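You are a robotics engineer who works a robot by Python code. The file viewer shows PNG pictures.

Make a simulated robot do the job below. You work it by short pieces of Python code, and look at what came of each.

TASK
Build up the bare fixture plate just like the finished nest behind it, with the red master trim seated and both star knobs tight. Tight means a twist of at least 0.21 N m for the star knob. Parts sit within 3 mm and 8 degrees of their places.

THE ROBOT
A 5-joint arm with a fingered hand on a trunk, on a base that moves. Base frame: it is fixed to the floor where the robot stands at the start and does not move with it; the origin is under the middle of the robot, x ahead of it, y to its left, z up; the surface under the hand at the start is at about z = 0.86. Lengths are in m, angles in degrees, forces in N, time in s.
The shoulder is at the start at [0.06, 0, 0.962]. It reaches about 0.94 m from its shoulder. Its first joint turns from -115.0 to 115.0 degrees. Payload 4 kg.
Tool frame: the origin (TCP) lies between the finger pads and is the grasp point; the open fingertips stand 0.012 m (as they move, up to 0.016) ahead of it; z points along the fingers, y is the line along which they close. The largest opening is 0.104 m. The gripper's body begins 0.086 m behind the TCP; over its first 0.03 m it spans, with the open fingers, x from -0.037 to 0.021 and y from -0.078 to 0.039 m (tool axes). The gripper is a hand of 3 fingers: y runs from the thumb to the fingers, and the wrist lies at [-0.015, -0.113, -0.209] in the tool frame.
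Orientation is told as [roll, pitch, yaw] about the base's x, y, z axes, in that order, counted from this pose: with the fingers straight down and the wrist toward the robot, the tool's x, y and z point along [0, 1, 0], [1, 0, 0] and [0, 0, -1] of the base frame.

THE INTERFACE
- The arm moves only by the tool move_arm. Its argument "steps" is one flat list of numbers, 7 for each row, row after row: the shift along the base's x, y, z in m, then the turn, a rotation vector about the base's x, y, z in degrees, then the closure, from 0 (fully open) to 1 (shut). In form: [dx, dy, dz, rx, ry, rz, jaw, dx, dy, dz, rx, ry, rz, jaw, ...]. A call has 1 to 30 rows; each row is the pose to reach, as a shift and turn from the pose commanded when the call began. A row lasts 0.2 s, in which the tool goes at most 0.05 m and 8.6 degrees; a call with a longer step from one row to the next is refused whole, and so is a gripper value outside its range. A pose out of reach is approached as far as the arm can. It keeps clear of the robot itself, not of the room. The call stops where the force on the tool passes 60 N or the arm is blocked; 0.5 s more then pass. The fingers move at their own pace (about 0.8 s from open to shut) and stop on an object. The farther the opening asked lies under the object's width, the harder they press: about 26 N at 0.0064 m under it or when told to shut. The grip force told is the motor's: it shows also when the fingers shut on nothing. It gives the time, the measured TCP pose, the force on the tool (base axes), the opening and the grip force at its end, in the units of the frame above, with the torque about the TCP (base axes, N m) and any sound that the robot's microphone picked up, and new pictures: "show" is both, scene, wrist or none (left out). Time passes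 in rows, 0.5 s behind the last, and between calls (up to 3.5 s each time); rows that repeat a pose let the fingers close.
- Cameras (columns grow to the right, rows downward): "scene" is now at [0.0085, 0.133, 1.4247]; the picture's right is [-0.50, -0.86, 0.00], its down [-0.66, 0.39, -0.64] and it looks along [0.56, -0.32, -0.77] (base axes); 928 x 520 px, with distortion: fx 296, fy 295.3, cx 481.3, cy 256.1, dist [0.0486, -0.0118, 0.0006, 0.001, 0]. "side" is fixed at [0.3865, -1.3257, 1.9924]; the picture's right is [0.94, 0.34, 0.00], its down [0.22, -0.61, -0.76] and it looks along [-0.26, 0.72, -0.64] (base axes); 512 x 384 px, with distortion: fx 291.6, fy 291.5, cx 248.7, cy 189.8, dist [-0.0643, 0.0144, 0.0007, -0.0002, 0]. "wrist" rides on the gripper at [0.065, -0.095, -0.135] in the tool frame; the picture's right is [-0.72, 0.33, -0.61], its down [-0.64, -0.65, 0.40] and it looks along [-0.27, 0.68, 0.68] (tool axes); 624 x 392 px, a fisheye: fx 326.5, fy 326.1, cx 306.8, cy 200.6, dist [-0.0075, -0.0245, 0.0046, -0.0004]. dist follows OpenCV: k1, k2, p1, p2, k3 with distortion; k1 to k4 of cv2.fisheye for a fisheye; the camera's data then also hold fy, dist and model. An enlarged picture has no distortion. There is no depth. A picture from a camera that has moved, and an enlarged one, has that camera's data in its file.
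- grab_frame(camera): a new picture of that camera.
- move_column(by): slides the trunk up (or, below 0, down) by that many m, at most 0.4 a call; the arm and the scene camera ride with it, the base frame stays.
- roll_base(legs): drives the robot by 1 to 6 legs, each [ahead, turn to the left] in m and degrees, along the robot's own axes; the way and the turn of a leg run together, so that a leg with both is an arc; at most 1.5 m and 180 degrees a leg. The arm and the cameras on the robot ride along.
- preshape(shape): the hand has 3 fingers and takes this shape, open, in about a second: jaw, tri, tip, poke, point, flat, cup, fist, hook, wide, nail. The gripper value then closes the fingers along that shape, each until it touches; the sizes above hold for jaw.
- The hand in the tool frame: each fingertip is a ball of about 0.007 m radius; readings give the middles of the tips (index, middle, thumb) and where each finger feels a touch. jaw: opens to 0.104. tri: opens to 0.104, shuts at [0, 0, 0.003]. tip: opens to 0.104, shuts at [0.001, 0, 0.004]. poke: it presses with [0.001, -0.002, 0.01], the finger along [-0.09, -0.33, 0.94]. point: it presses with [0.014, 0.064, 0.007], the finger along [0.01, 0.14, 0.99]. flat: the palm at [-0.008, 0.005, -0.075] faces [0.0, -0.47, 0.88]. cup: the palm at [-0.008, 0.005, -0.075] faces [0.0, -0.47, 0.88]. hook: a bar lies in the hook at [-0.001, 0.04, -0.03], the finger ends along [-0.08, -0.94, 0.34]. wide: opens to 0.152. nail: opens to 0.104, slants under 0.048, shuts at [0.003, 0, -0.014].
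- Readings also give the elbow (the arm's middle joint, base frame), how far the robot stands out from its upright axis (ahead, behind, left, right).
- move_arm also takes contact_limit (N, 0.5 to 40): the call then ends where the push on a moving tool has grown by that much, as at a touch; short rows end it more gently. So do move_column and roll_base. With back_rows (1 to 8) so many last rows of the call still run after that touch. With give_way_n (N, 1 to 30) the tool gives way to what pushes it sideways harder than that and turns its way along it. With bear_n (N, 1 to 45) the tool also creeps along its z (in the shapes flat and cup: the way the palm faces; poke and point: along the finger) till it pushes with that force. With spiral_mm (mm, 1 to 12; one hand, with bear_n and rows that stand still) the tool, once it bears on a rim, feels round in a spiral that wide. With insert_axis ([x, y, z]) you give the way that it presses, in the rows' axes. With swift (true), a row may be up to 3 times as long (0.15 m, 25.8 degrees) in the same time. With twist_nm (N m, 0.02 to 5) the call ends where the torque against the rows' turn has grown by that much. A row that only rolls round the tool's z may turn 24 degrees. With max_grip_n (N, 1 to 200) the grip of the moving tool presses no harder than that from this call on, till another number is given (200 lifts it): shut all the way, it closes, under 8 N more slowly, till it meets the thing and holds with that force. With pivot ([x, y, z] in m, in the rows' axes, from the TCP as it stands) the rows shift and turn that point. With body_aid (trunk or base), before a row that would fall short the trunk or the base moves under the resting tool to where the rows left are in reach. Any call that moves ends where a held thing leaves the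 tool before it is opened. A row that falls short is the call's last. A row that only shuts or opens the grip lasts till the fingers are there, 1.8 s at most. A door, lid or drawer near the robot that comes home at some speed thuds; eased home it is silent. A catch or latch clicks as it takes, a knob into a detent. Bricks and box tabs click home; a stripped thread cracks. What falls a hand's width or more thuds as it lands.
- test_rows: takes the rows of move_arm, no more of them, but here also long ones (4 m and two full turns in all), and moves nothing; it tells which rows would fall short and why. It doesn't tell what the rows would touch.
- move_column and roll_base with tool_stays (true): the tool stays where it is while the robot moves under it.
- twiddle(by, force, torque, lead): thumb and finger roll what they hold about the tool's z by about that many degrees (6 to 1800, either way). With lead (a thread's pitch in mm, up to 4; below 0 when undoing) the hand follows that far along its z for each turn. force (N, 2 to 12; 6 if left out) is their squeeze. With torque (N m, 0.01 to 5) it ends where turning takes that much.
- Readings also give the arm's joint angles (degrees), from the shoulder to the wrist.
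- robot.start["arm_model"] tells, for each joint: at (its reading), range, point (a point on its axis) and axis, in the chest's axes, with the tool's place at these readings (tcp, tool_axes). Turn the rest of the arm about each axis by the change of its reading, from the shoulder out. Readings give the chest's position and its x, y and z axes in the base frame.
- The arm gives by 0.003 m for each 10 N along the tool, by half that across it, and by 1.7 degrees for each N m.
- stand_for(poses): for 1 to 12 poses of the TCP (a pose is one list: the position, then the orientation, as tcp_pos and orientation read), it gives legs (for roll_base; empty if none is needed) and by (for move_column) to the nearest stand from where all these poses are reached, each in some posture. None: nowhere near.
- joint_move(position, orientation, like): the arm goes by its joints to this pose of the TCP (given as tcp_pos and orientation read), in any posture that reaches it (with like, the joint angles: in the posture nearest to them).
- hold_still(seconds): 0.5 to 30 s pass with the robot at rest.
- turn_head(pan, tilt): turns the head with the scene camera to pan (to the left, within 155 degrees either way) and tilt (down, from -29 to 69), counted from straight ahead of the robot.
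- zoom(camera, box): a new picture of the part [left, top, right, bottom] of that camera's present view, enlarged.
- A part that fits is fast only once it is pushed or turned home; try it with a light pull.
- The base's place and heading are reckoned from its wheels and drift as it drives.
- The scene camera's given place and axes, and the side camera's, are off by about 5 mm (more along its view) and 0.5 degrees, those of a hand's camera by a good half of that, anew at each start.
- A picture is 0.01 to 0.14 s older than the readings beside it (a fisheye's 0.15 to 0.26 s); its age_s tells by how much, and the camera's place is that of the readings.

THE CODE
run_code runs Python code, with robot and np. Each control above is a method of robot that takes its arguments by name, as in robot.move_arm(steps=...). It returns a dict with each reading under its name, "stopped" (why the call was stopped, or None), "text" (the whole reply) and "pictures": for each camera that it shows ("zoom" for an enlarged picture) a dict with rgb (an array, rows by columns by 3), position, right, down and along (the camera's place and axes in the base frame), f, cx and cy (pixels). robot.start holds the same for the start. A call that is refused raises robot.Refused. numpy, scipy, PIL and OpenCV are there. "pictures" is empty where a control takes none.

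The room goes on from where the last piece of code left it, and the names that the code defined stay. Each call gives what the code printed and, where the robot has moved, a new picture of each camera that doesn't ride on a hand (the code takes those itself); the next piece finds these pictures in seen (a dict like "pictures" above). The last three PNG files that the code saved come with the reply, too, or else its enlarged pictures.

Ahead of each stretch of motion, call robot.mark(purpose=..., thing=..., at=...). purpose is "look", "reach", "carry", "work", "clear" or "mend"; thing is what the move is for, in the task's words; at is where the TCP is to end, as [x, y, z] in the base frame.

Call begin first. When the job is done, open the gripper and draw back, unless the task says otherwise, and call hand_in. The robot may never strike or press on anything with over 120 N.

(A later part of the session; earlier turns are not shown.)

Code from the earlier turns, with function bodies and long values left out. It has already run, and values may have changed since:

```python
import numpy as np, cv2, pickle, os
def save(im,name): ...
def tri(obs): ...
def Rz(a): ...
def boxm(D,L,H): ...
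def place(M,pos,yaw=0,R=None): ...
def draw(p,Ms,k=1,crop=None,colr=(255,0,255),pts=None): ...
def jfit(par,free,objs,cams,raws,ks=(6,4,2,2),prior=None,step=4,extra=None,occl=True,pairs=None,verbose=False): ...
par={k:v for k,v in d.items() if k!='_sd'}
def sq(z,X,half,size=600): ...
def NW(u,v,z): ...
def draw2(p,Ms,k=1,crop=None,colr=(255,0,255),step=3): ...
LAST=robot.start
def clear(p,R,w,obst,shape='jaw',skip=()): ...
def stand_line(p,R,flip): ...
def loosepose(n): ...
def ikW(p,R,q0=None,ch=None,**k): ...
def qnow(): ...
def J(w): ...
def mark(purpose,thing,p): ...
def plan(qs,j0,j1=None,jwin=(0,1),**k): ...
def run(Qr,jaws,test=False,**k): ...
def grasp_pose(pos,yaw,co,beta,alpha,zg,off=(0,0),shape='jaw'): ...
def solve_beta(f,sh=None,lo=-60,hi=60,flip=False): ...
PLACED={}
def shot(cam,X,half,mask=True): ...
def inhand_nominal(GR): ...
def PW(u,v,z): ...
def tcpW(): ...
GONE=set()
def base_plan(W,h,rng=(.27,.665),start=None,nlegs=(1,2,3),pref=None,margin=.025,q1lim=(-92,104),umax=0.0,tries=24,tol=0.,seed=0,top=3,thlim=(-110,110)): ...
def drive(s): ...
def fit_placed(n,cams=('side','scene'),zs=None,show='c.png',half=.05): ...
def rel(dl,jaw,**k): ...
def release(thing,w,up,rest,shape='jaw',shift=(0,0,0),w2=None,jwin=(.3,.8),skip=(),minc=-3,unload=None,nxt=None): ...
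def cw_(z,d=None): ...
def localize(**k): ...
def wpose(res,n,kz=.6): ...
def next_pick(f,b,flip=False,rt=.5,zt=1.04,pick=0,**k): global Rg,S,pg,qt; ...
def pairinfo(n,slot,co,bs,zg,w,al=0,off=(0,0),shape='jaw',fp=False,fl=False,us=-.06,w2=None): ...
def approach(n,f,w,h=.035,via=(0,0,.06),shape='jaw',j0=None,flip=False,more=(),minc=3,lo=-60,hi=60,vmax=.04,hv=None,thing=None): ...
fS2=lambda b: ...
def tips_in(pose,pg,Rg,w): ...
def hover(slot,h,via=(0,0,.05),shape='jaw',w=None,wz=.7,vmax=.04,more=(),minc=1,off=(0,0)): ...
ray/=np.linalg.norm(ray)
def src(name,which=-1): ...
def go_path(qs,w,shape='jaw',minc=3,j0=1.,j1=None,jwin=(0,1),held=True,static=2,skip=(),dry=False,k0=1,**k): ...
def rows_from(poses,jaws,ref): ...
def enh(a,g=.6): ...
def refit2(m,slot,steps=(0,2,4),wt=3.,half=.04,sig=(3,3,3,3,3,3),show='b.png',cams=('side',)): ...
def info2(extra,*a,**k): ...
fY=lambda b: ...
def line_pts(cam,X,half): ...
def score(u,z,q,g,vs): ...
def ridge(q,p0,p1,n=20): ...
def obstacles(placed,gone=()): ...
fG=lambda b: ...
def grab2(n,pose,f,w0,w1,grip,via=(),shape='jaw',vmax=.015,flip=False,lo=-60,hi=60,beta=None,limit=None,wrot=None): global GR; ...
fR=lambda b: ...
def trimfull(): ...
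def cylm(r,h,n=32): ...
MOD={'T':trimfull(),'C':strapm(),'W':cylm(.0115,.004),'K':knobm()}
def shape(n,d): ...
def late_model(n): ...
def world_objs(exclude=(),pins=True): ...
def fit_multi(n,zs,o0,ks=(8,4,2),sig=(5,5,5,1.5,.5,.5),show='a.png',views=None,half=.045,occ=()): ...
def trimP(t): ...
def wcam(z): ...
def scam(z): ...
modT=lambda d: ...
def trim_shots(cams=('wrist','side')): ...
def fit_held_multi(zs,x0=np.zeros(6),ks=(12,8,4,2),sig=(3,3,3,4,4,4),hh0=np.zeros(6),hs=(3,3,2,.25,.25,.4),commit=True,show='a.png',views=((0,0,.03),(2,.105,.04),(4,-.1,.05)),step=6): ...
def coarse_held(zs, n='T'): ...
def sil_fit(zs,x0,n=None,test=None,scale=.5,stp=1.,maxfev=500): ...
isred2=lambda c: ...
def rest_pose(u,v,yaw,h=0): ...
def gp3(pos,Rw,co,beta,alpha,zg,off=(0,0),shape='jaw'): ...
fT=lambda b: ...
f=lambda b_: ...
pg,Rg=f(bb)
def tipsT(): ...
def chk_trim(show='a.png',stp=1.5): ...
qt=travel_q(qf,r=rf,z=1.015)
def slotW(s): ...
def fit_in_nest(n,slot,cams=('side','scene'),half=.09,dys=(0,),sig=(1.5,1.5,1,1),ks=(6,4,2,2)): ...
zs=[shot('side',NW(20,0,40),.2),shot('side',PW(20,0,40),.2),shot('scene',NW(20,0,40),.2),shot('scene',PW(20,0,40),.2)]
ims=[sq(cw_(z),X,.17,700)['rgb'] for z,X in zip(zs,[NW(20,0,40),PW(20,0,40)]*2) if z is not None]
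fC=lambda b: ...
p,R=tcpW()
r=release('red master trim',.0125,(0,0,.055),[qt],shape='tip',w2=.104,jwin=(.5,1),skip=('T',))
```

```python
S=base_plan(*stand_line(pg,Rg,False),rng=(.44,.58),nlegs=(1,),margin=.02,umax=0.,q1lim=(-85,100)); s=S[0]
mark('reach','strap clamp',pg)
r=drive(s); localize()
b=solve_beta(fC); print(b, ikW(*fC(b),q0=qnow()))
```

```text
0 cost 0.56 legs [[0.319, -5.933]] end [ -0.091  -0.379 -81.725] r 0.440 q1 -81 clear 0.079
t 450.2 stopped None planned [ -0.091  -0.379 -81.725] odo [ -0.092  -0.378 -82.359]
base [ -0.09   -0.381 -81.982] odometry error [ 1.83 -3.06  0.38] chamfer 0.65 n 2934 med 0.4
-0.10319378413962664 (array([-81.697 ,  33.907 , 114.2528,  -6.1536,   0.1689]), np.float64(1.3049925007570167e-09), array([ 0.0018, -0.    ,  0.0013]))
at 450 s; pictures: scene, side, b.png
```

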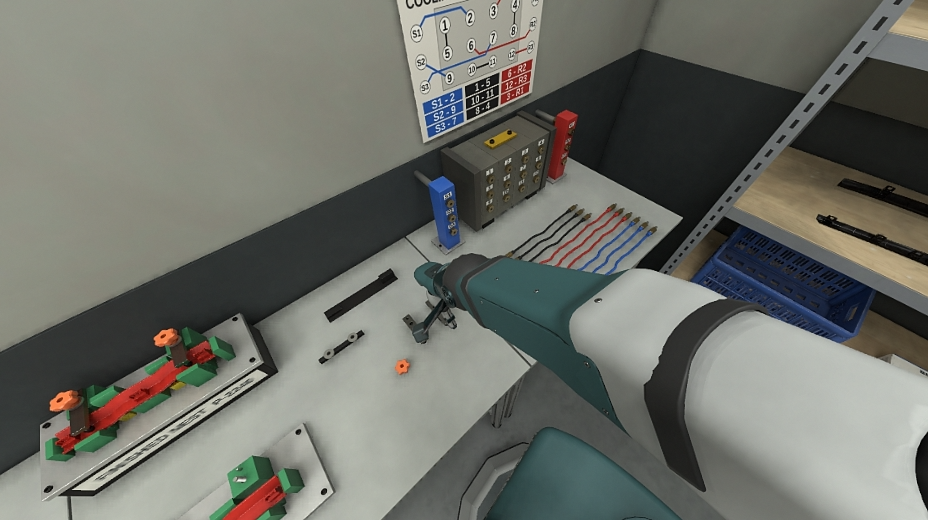

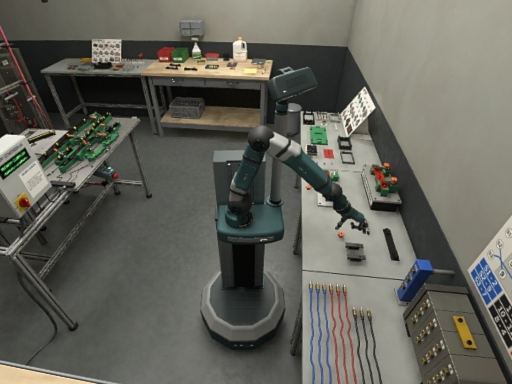

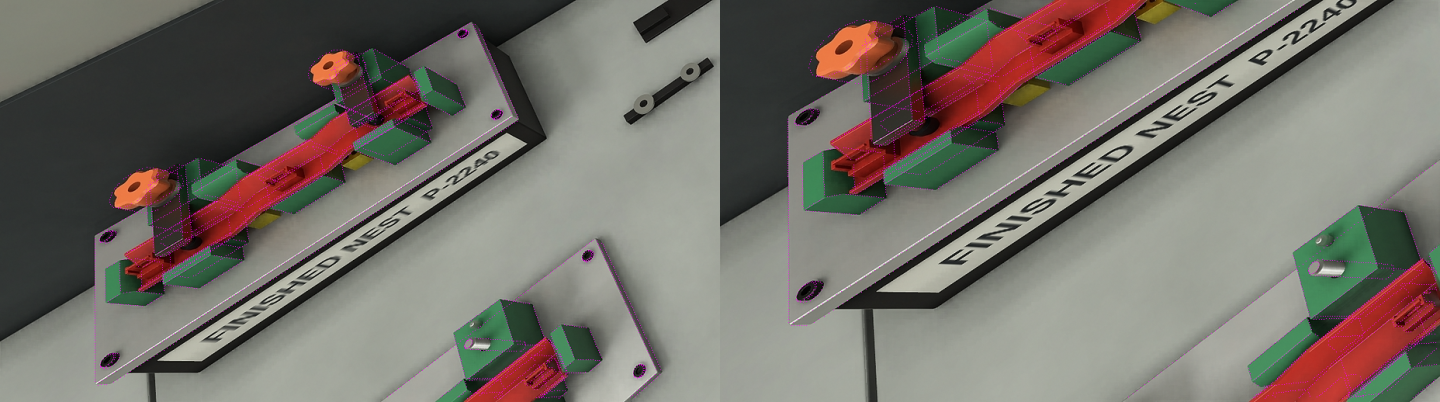

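```python
r=approach('C1',fC,.104,h=.022,via=(0,0,.05),shape='tip',j0=0.,thing='strap clamp')
pc,yc=loosepose('C1'); X=pc+Rz(yc)@[-.0158,0,.004]
zs=[shot('wrist',X,.065),shot('side',X,.1),shot('scene',X,.1)]
Ms=[place(shape(n,par),*loosepose(n)) for n in ('C1','C2')]
save(np.hstack([draw2(sq(cw_(z),X,.07,600),Ms) for z in zs]),'a.png')
print(src('outline_shift')); print(src('sil_fit')); print(src('search'))
```

```text
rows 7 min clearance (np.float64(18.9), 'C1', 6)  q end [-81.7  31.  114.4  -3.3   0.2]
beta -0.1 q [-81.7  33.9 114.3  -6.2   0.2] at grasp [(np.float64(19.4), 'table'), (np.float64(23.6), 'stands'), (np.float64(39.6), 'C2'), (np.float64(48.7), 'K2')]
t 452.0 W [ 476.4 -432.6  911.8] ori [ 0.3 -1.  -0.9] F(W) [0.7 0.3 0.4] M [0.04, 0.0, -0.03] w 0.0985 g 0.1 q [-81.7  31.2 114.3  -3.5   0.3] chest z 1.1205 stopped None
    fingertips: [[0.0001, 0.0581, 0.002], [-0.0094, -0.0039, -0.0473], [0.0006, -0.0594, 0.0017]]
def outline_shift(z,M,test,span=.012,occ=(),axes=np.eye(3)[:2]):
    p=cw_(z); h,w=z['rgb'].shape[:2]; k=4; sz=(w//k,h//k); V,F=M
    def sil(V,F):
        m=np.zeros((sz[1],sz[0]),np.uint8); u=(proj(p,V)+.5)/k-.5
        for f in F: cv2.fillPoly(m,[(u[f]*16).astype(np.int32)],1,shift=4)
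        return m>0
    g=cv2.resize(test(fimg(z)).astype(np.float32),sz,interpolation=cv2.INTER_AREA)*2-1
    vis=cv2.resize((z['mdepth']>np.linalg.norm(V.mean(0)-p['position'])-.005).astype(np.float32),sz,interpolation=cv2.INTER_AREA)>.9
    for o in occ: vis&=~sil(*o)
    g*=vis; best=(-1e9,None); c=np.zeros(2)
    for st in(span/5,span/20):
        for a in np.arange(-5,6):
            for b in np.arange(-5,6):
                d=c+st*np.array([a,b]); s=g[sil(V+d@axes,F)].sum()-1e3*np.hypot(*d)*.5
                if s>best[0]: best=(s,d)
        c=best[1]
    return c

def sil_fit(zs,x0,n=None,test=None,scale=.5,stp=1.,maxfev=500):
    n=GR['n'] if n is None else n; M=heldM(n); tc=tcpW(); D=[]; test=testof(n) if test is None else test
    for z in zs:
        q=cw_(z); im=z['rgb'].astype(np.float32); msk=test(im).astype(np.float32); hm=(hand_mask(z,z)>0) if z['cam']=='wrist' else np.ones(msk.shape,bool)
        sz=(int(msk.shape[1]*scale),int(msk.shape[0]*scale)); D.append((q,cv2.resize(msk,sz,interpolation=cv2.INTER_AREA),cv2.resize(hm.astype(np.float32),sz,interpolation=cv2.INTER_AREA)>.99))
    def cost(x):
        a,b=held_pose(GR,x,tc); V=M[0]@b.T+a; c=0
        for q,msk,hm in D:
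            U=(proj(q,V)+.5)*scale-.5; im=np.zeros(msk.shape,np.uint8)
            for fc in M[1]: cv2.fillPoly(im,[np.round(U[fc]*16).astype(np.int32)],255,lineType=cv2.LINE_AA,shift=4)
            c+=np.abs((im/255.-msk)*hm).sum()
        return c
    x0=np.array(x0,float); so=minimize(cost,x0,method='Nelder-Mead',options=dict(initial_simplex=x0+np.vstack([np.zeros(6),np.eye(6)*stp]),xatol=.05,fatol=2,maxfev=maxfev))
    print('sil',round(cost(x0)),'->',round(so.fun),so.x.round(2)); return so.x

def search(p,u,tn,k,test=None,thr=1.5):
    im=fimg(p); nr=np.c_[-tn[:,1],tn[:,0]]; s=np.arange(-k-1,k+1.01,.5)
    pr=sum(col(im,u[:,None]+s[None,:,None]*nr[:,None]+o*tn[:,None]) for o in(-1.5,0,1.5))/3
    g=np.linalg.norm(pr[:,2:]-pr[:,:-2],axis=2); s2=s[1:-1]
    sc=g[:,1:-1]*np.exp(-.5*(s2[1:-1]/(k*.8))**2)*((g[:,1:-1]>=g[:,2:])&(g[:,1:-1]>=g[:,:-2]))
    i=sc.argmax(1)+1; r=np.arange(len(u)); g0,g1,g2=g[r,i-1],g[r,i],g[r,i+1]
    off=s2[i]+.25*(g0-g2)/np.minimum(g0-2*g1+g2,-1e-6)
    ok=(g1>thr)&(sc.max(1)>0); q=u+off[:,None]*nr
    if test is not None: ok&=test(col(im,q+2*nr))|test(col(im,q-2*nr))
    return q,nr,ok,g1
at 452 s; pictures: scene, side, a.png
```

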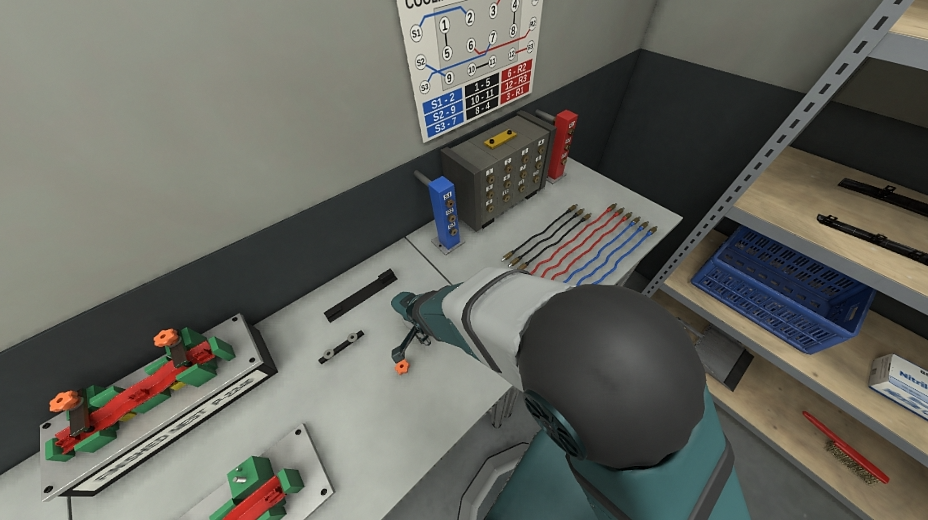

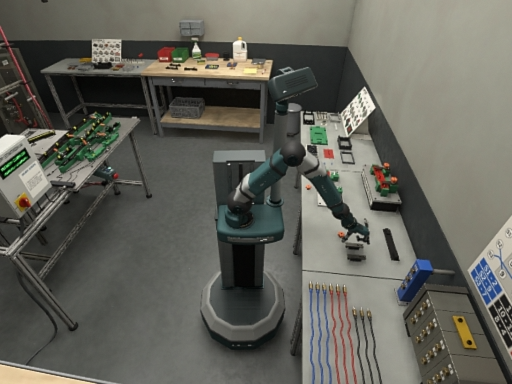

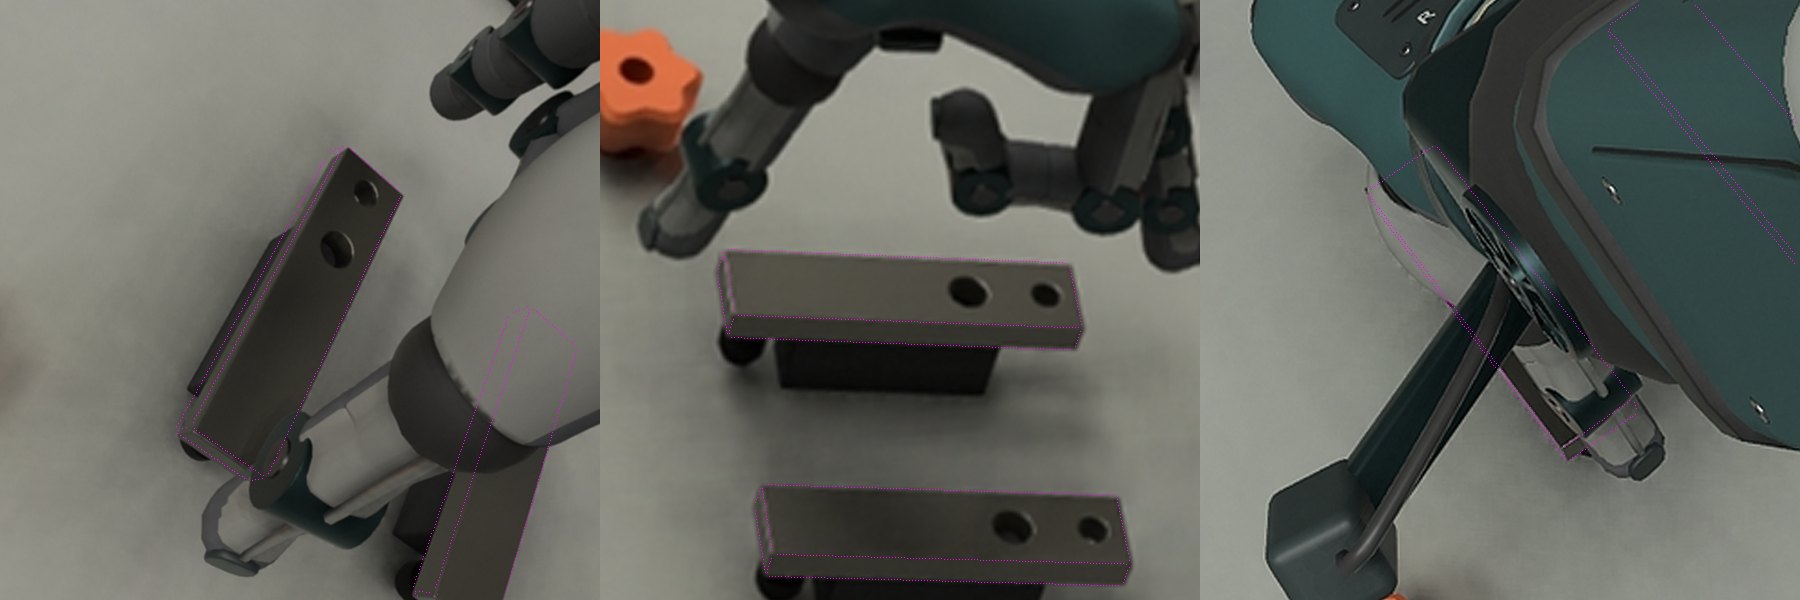

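```python
print(src('cylm')); print(src('samples')); print(src('place')); print(src('boxm')); print(src('circ_fit')); print(src('held_pts')); print(src('knobm'))
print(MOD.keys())
z=zs[0]
save(sq(cw_(z),X,.055,1100)['rgb'],'a.png')
```

```text
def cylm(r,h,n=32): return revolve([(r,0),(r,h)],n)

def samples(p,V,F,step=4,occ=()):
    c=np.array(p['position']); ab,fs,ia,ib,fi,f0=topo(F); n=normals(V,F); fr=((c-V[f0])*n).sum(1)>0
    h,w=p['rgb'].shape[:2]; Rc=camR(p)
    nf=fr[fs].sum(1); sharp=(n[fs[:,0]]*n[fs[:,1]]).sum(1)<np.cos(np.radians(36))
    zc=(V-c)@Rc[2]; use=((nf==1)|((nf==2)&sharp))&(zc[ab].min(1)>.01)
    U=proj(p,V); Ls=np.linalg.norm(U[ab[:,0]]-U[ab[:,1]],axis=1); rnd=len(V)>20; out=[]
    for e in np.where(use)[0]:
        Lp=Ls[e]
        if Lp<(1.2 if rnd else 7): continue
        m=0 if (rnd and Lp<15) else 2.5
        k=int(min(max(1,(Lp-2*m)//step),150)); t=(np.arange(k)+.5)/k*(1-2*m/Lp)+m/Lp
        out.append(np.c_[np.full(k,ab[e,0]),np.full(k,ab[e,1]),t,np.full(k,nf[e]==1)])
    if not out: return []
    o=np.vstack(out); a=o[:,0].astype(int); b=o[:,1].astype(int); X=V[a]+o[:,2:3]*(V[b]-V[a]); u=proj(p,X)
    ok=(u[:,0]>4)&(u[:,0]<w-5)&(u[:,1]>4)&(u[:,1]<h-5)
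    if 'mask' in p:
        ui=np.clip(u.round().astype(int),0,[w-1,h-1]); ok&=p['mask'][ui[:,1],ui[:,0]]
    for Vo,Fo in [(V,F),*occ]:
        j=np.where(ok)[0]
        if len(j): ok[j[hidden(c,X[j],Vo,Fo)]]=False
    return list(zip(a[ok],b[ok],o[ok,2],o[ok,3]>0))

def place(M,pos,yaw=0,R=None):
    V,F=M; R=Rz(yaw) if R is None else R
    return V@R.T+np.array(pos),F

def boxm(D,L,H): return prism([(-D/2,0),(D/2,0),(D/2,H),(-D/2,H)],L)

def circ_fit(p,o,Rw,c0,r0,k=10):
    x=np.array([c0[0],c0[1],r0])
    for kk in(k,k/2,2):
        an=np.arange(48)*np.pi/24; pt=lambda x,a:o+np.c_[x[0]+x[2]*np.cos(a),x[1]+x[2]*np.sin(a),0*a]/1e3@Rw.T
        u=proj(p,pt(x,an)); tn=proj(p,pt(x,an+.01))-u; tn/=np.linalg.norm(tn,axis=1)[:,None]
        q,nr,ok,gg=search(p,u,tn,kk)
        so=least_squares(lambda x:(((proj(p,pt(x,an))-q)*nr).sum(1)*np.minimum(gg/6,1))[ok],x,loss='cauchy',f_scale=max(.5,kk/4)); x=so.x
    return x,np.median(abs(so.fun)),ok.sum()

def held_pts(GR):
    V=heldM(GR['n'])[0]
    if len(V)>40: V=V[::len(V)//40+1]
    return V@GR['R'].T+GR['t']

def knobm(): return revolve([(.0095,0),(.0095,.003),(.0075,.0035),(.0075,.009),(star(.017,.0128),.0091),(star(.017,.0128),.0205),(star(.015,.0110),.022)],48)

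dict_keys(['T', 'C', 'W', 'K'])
at 452 s; pictures: a.png
```

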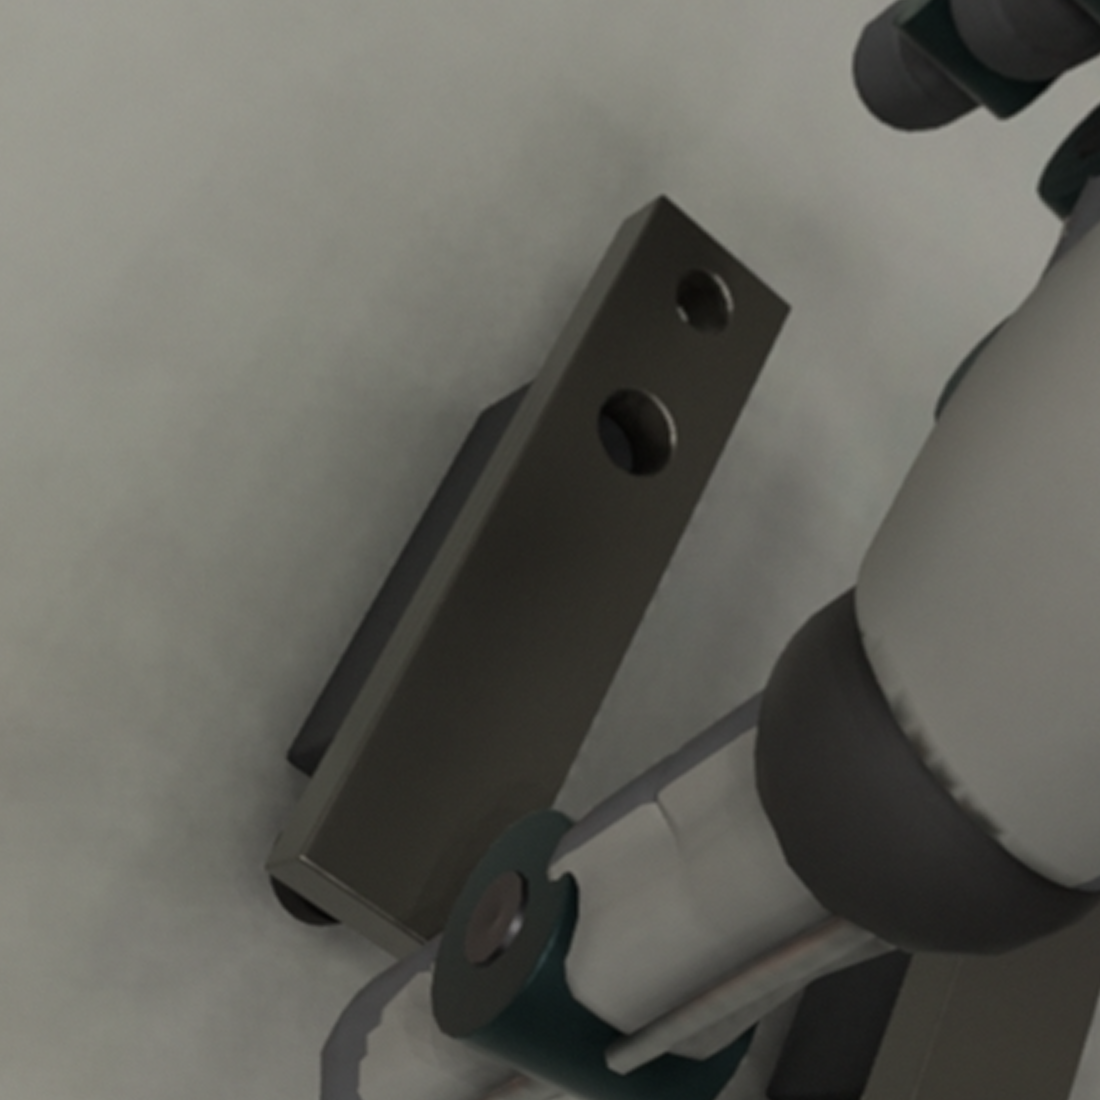

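```python
def merge(*Ms):
    V=[];F=[];n=0
    for v,f in Ms: V.append(v); F+= [[i+n for i in fc] for fc in f]; n+=len(v)
    return np.vstack(V),F
_SC={}
def strap2(g):
    a,b,w,t,r1,r2,x2=np.array(g)/1e3
    V,F=boxm(a+b,w,t); V=V+[(b-a)/2,0,0]
    d1=cylm(r1,.00003,24); d2=cylm(r2,.00003,20)
    V2,F2=merge((V,F),(d1[0]+[0,0,t+.00002],d1[1]),(d2[0]+[x2,0,t+.00002],d2[1]))
    return V2,_SC.setdefault('F',F2)
print(type(boxm(1,1,1)[1]),type(cylm(1,1)[1]),boxm(1,1,1)[1][:2])
print(src('topo'))
g0=np.array([57.5,26,20,8,4.7,3.4,19])
zC=zs[:2]
def cfh(z,key):
    q0=cw_(z)
    return lambda d:{**q0,'position':q0['position']+(d[key]/1e3 if z['cam']=='wrist' else 0)}
mod=lambda d:place(strap2(d['g']),[d['o'][0]/1e3,d['o'][1]/1e3,pc[2]+d['o'][3]/1e3],d['o'][2])
d={**par,'g':g0.copy(),'o':np.r_[par['C1'],0.],'hw':np.zeros(3)}; o0=d['o'].copy()
d,info=jfit(d,['o','hw'],{'C1':(mod,None)},[cfh(z,'hw') for z in zC],zC,ks=(10,6,4),prior=lambda d:np.r_[(d['o']-o0)*[.5,.5,.5,1],d['hw']*.3]); d.pop('_sd',None)
d,info=jfit(d,['o','hw','g'],{'C1':(mod,None)},[cfh(z,'hw') for z in zC],zC,ks=(4,3,2),prior=lambda d:np.r_[(d['o']-o0)*[.5,.5,.5,1],d['hw']*.3,(d['g']-g0)*.5])
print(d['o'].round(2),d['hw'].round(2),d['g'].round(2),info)
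save(np.hstack([draw(sq(cfh(z,'hw')(d),X,.055,800),[mod(d)]) for z in zC]),'a.png')
```

```text
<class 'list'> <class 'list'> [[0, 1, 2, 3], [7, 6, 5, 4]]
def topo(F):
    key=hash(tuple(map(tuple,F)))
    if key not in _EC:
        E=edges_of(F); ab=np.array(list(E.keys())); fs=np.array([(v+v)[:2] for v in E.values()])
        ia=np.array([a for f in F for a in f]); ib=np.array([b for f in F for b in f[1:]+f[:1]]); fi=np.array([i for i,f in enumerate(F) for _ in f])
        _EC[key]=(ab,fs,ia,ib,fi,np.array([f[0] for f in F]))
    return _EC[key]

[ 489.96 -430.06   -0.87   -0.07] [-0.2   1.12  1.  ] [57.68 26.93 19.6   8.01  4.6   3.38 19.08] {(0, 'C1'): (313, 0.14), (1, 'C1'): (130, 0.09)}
at 452 s; pictures: a.png
```

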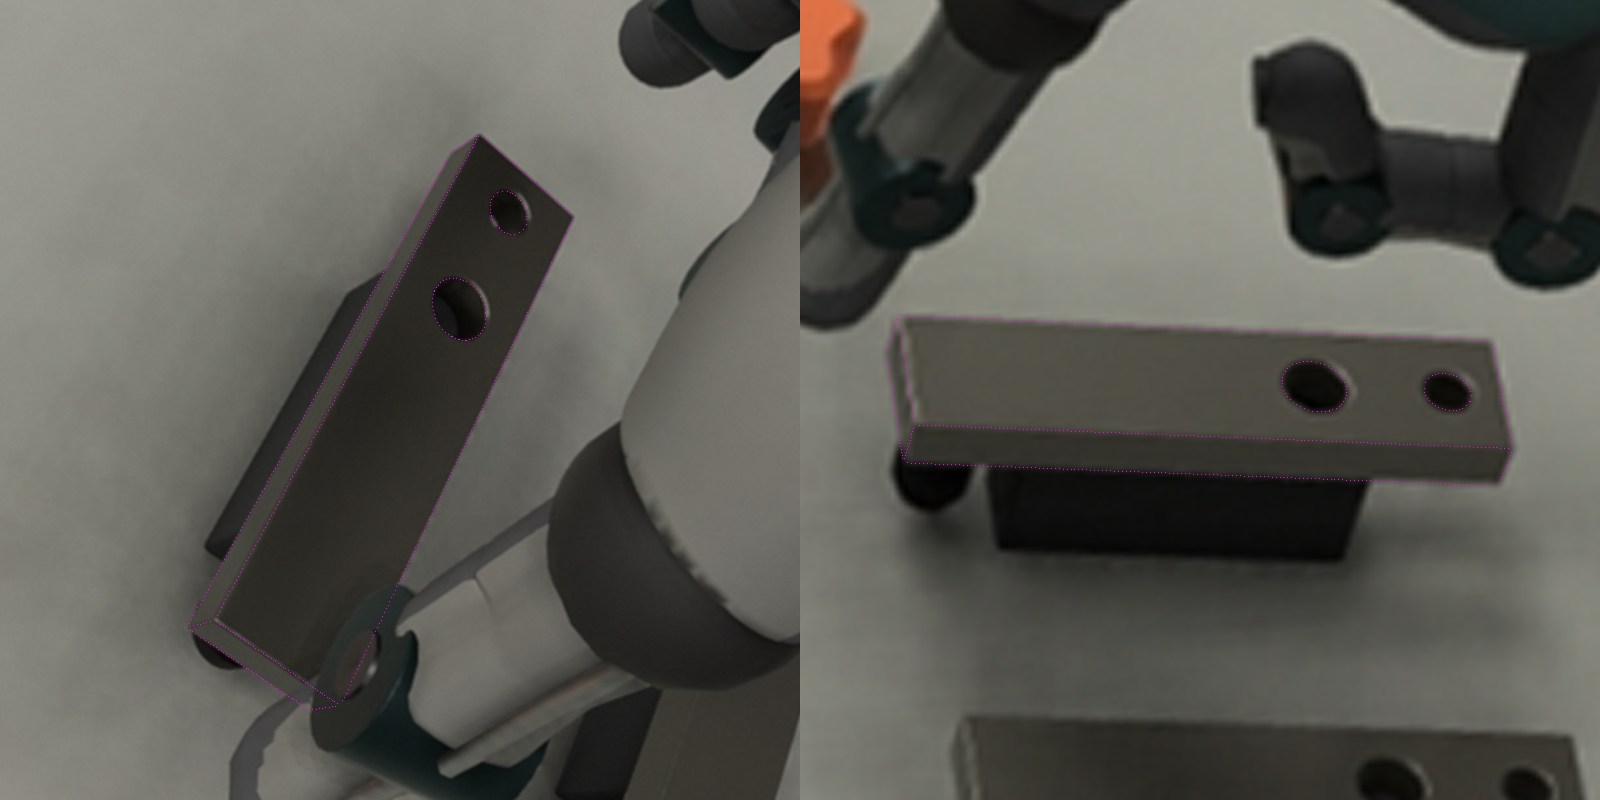

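```python
gC=np.array([57.8,27,19.8,8,4.6,3.38,19.05]); MOD['C']=strap2(gC)
par['C1']=d['o'][:3].copy(); hwC=d['hw']/1e3
poseC=(np.array([d['o'][0]/1e3,d['o'][1]/1e3,.883])-hwC,d['o'][2])
fC=lambda b:grasp_pose(*poseC,0,b,1,.005,off=(-.0154,0),shape='tip')
b=solve_beta(fC); pg,Rg=fC(b); qg,e,rr=ikW(pg,Rg,q0=qnow()); print(b,qg,e,rr,pg*1e3,tcpW()[0]*1e3)
print(src('tips_in')); print(src('plan')); print(src('run')); print(src('qfit'))
```

```text
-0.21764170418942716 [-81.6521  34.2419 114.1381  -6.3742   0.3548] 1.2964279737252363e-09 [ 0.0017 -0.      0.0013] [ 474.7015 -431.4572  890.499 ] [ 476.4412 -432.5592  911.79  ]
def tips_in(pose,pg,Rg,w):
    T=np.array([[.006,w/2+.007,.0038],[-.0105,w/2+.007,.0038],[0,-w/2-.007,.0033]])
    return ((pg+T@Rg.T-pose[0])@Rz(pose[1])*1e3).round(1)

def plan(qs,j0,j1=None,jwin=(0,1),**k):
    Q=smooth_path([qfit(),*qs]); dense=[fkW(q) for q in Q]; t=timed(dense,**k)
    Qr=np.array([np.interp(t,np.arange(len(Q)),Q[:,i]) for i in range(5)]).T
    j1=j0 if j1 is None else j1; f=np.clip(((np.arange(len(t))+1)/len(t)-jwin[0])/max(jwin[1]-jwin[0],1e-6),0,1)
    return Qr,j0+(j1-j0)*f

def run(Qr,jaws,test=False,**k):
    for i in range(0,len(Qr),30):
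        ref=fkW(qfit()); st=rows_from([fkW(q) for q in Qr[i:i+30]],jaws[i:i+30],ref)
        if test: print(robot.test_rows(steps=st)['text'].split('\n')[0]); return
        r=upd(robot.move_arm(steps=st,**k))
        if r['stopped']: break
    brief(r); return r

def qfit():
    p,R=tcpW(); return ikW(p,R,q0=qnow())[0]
at 452 s; pictures: none, as the robot has not moved
```

```python
Qr,js=plan([qg],0.,J(.098),vmax=.015,ease=1.5)
Qr=np.vstack([Qr,qg]); js=np.r_[js,js[-1]]
r=run(Qr,js)
print('err',((tcpW()[0]-pg)*1e3).round(2))
def strapfit(n,show='a.png',o=None):
    pc,yc=loosepose(n); X=pc+Rz(yc)@[-.0154,0,.004]
    zC=[shot('wrist',X,.065),shot('side',X,.1)]
    mod=lambda d:place(MOD['C'],[d['o'][0]/1e3,d['o'][1]/1e3,pc[2]+d['o'][3]/1e3],d['o'][2])
    d={**par,'o':np.r_[par[n],0.],'hw':np.zeros(3)}; o0=d['o'].copy()
    d,info=jfit(d,['o','hw'],{n:(mod,None)},[cfh(z,'hw') for z in zC],zC,ks=(14,10,6,4,3,2),prior=lambda d:np.r_[(d['o']-o0)*[.5,.5,.5,2],d['hw']*.3])
    print(d['o'].round(2),'hw',d['hw'].round(2),info)
    pose=(np.array([d['o'][0]/1e3,d['o'][1]/1e3,pc[2]+d['o'][3]/1e3])-d['hw']/1e3,d['o'][2])
    p,R=tcpW(); T=np.array(LAST['fingertips'])[[0,2]]
    print('tips in strap frame',((p+T@R.T-pose[0])@Rz(pose[1])*1e3).round(1))
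    save(np.hstack([draw(sq(cfh(z,'hw')(d),X,.065,800),[mod(d)]) for z in zC]),show)
    return pose,d
poseC,dC=strapfit('C1')
```

```text
t 453.3 W [ 474.  -430.8  892.1] ori [ 0.5 -0.9 -0.8] F(W) [-0.8 -0.1  0. ] M [0.02, 0.01, 0.0] w 0.0939 g 0.1 q [-81.8  33.7 114.5  -6.2   0.5] chest z 1.1205 stopped None
    fingertips: [[-0.0002, 0.0566, 0.0024], [-0.0094, -0.0039, -0.0473], [0.0, -0.0572, 0.0024]]
err [-0.72  0.7   1.6 ]
[ 489.99 -429.93   -0.7    -0.01] hw [0.32 1.35 1.52] {(0, 'C1'): (283, 0.29), (1, 'C1'): (66, 0.1)}
tips in strap frame [[ 40.9   0.    9.1]
 [-72.9   0.4   7.3]]
at 453 s; pictures: scene, side, a.png
```

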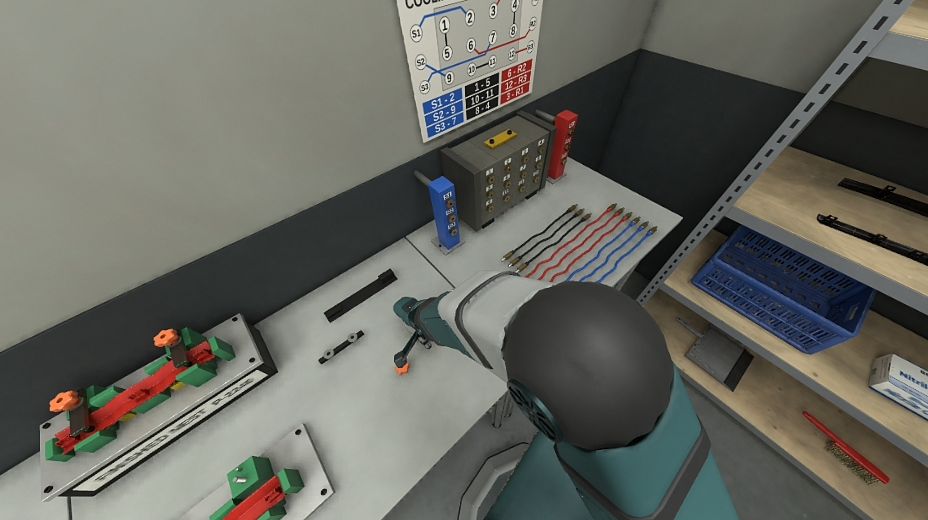

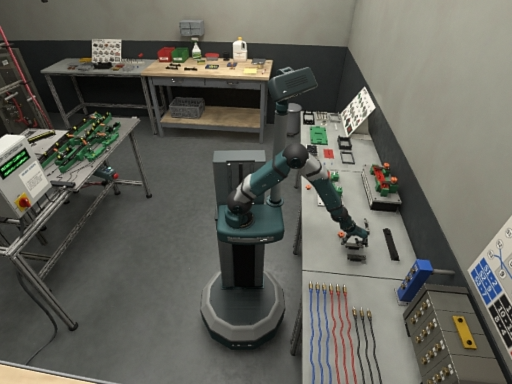

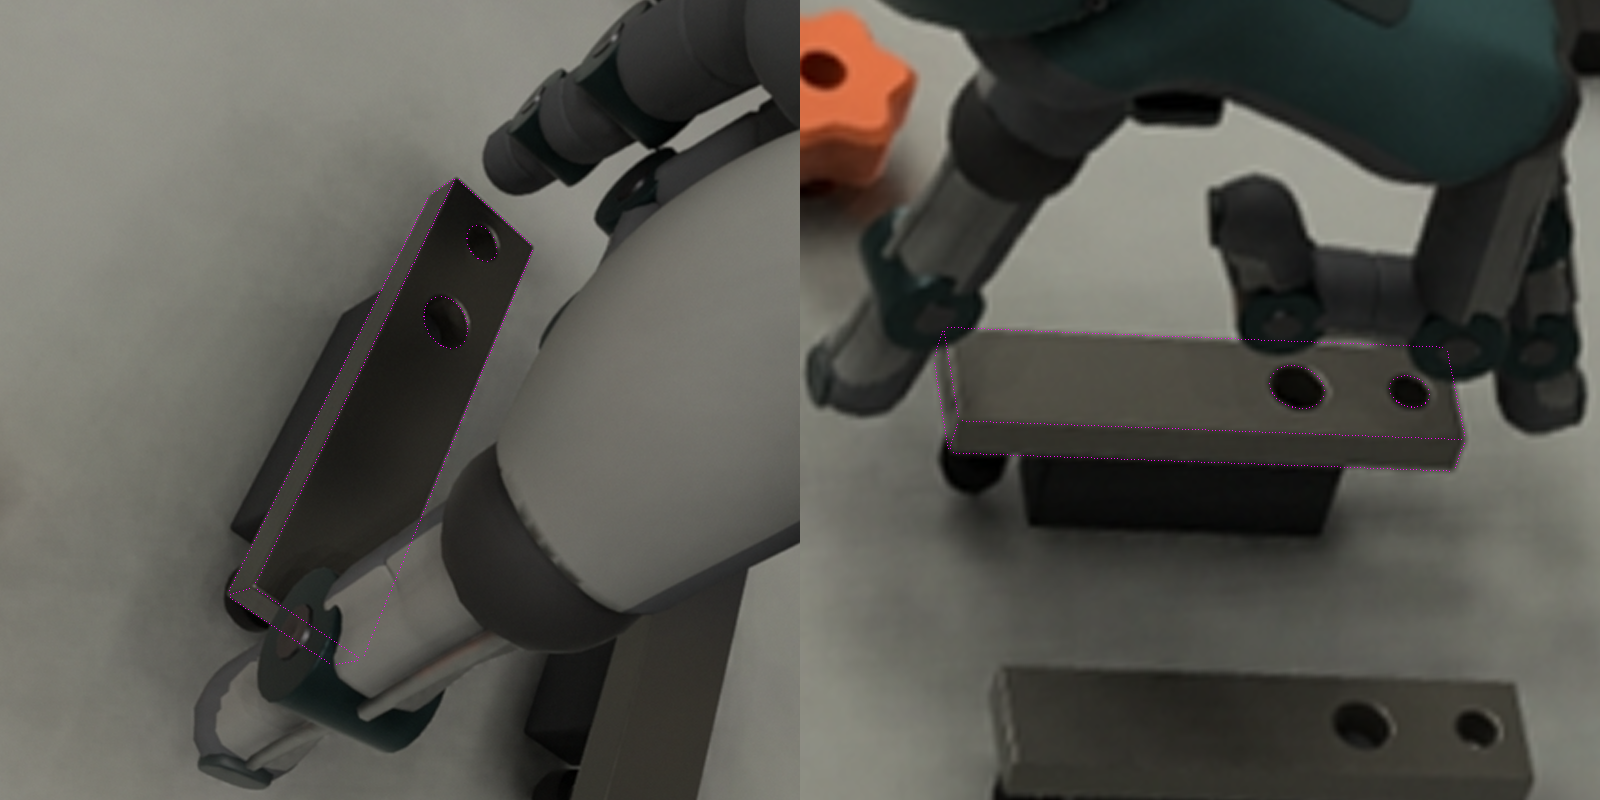

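```python
print(src('clear')); print(src('hand_pts')); print(src('tri'))
p,R=tcpW(); T=np.array(LAST['fingertips'])
Xt=p+R@T[2]+[.008,0,.012]; Xi=p+R@T[0]+[0,0,.012]
zt=[shot(c,Xt,.04) for c in ('wrist','side','scene')]; zi=[shot(c,Xi,.04) for c in ('wrist','side','scene')]
qs_=[sq(cw_(z),Xt,.035,600) for z in zt]+[sq(cw_(z),Xi,.035,600) for z in zi]
save(np.vstack([np.hstack([q['rgb'] for q in qs_[:3]]),np.hstack([q['rgb'] for q in qs_[3:]])]),'a.png')
```

```text
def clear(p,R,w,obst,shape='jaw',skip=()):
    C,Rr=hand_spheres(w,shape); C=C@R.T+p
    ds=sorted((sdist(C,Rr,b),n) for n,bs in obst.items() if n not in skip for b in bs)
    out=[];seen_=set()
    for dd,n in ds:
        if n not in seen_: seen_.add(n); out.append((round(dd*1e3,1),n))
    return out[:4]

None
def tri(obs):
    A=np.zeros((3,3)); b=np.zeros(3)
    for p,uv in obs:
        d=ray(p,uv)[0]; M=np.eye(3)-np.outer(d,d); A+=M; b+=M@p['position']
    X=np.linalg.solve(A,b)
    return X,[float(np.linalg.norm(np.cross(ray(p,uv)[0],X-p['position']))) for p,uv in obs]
at 453 s; pictures: a.png
```

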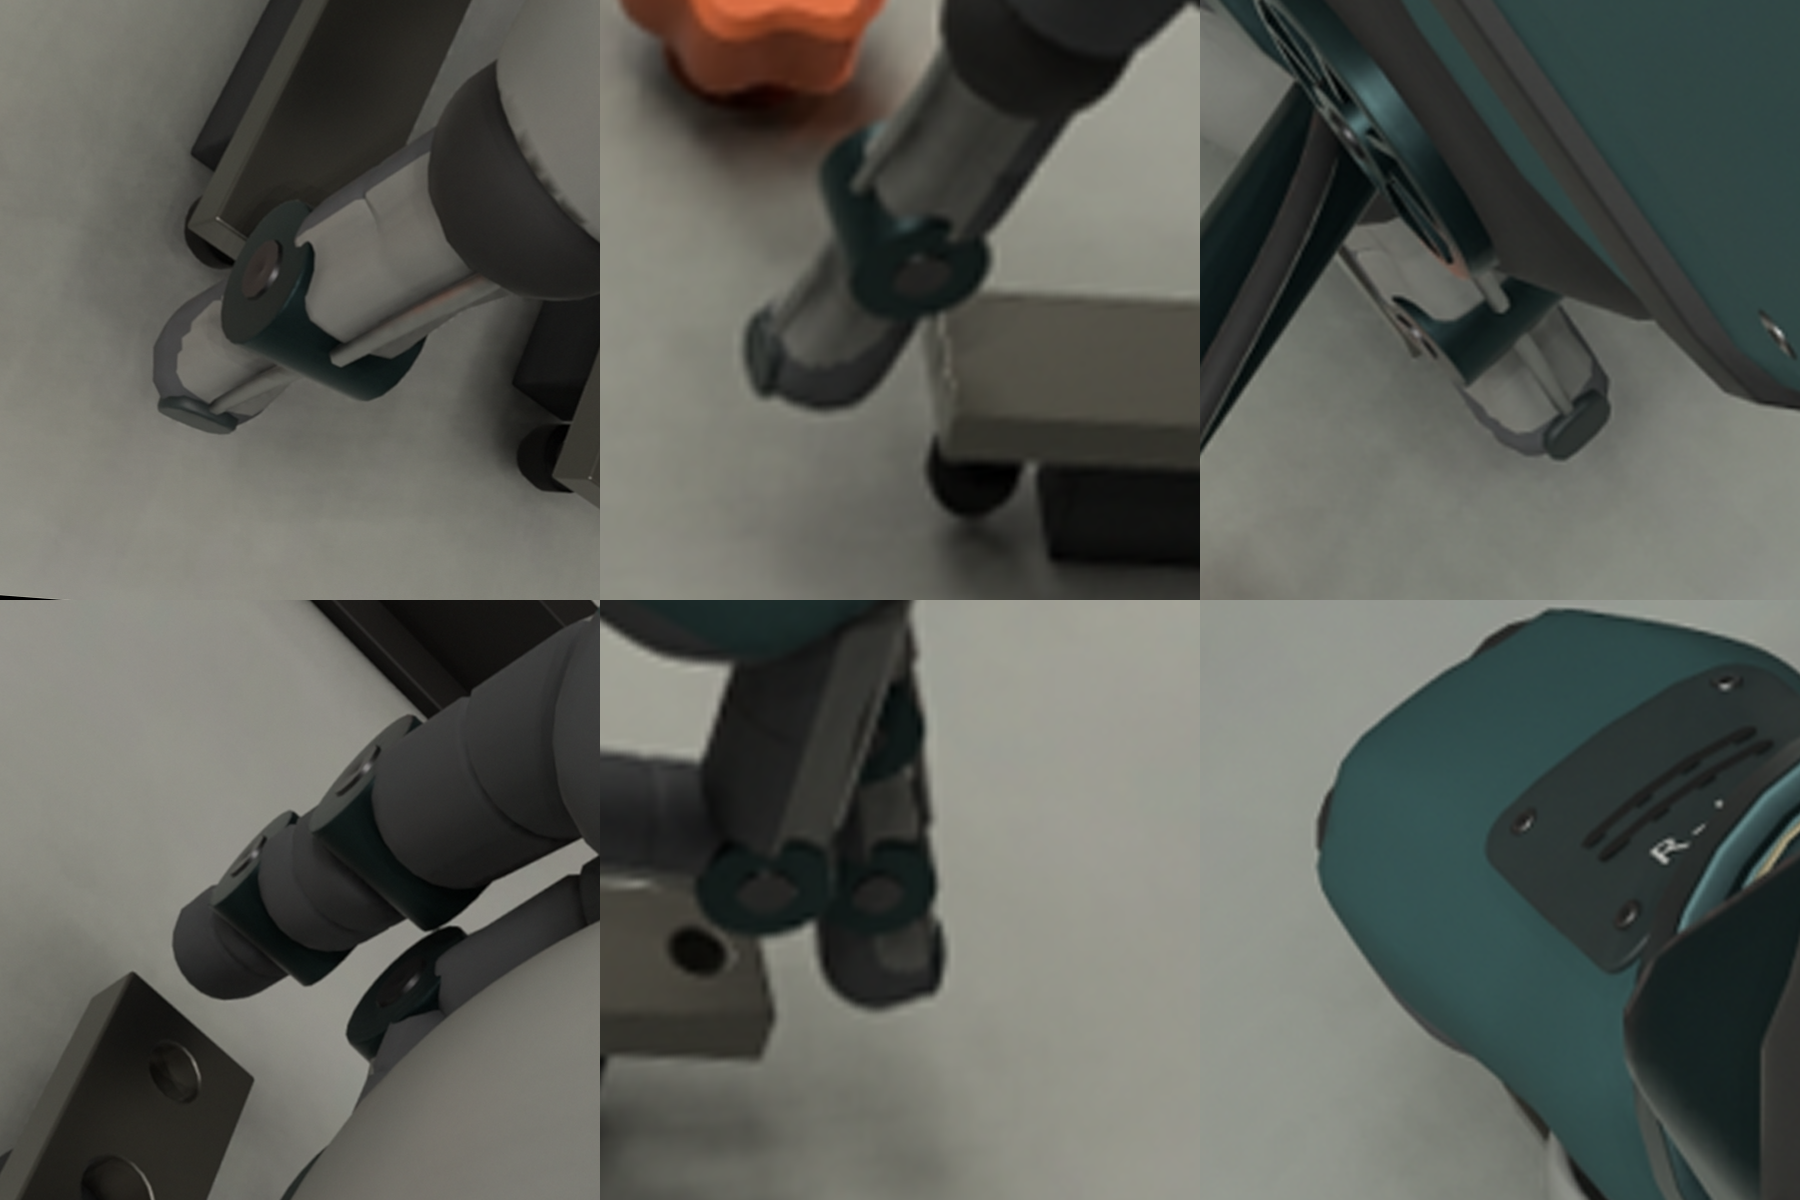

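```python
print(src('hand_spheres'))
qw=[dict(q) for q in qs_]
for i in (0,3): qw[i]['position']=qw[i]['position']+dC['hw']/1e3
pT=p+dC['hw']/1e3
A,e=tri([(qw[0],(262,268)),(qw[2],(218,330))]); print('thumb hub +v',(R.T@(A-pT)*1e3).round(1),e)
# side hub: intersect ray with plane x=-A.x
def onx(q,uv,x):
    d_=R.T@ray(q,uv)[0]; o=R.T@(q['position']-pT); t=(x-o[0])/d_[0]; return ((o+t*d_)*1e3).round(1)
for x in (-.008,-.01,-.012): print('thumb hub -v',onx(qw[1],(322,272),x),'index hub',onx(qw[4],(280,290),x*.8))
print('tip ball',onx(qw[1],(222,345),0),onx(qw[4],(278,350),0),T*1e3)
for x in (.007,.009): print('index hub +v',onx(qw[3],(247,258),x),onx(qw[3],(357,168),x))
```

```text
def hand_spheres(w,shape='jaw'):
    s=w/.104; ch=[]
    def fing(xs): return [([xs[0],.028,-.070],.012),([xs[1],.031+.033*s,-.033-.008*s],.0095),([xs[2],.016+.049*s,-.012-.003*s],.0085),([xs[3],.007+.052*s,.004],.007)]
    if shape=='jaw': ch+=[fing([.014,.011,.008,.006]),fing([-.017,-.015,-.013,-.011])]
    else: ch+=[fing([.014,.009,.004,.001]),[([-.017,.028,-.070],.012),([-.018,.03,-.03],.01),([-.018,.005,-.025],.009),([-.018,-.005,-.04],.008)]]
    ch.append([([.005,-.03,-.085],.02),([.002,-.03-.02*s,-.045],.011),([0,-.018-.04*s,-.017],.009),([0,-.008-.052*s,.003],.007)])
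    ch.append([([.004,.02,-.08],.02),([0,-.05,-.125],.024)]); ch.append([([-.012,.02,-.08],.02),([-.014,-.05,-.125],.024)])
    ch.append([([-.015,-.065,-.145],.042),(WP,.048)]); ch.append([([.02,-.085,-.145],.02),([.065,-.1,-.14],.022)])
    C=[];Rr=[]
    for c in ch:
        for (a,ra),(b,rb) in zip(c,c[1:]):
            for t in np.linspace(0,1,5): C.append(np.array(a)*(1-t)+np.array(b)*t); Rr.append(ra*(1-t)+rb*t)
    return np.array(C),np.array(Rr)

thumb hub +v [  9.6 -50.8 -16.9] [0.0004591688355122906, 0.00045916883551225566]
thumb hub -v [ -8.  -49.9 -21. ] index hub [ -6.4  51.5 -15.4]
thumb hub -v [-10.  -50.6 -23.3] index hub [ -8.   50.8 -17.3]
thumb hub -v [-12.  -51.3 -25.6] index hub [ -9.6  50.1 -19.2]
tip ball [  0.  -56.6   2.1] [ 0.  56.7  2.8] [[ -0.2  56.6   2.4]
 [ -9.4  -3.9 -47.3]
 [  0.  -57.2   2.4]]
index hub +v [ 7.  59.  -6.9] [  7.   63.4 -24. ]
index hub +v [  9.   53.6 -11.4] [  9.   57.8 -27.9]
at 453 s; pictures: none, as the robot has not moved
```

```python
r=rel([(.3,0,-2.0,J(.098)),(.5,0,-3.4,J(.095)),(.5,0,-3.4,1.),(.5,0,-3.4,1.)],1.,max_grip_n=10)
GR=dict(n='C1',pose0=(poseC[0],Rz(poseC[1])),tcp0=tcpW()); GR['t'],GR['R']=inhand_nominal(GR); GONE.add('C1')
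poseC,dC=strapfit('C1')
print(r['text'])
```

```text
t 455.0 W [ 474.6 -430.9  887.6] ori [ 0.3 -1.  -0.8] F(W) [ 0.2 -0.1 -0.1] M [0.01, 0.01, 0.02] w 0.0822 g 10.1 q [-81.9  34.3 114.4  -6.6   0.5] chest z 1.1205 stopped None
    mean force: [-0.03, 0.09, 0.05] | fingertips: [[0.0002, 0.0473, 0.0048], [-0.0083, -0.0045, -0.0537], [0.002, -0.0475, 0.003]] | touch: [[0.0007, 0.0424, 0.0033], -, [0.0015, -0.0429, 0.0025]]
[ 490.57 -430.05   -0.83   -0.01] hw [-0.37  1.83  2.48] {(0, 'C1'): (255, 0.27), (1, 'C1'): (51, 0.09)}
tips in strap frame [[ 31.    1.    3.1]
 [-63.8   2.7   3.3]]
time_s: 455.0
tcp_pos: [0.5756, -0.1954, 0.8892]
orientation: [0.3, -0.9, 23.1]
wrist_force: [0.2, 0.0, -0.1]
mean force: [-0.03, 0.09, 0.05]
ft_torque: [0.01, 0.01, 0.02]
gripper_width: 0.0822
grasp_force: 10.1
shape: tip
fingertips: [[0.0002, 0.0473, 0.0048], [-0.0083, -0.0045, -0.0537], [0.002, -0.0475, 0.003]]
touch: [[0.0007, 0.0424, 0.0033], -, [0.0015, -0.0429, 0.0025]]
joint angles: [-81.9, 34.3, 0.0, 114.4, 0.0, -6.6, 0.5]
elbow: [0.2774, -0.3411, 1.3803]
joints allow a turn about the tool's z of: [0.0, 0.0]
trunk travel left (down, up): [-0.633, 0.357]
robot x, y, heading: [0.0423, -0.3808, -58.4]
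stands out: [0.286, 0.286, 0.61, 0.326]
chest position: [0.0411, -0.3789, 1.1205]
chest axes: [[0.5247, -0.8513, 0.0], [0.8513, 0.5247, -0.0003], [0.0003, 0.0002, 1.0]]
head pan, tilt: [40.1, 52.1]
at 455 s; pictures: scene, side, a.png
```

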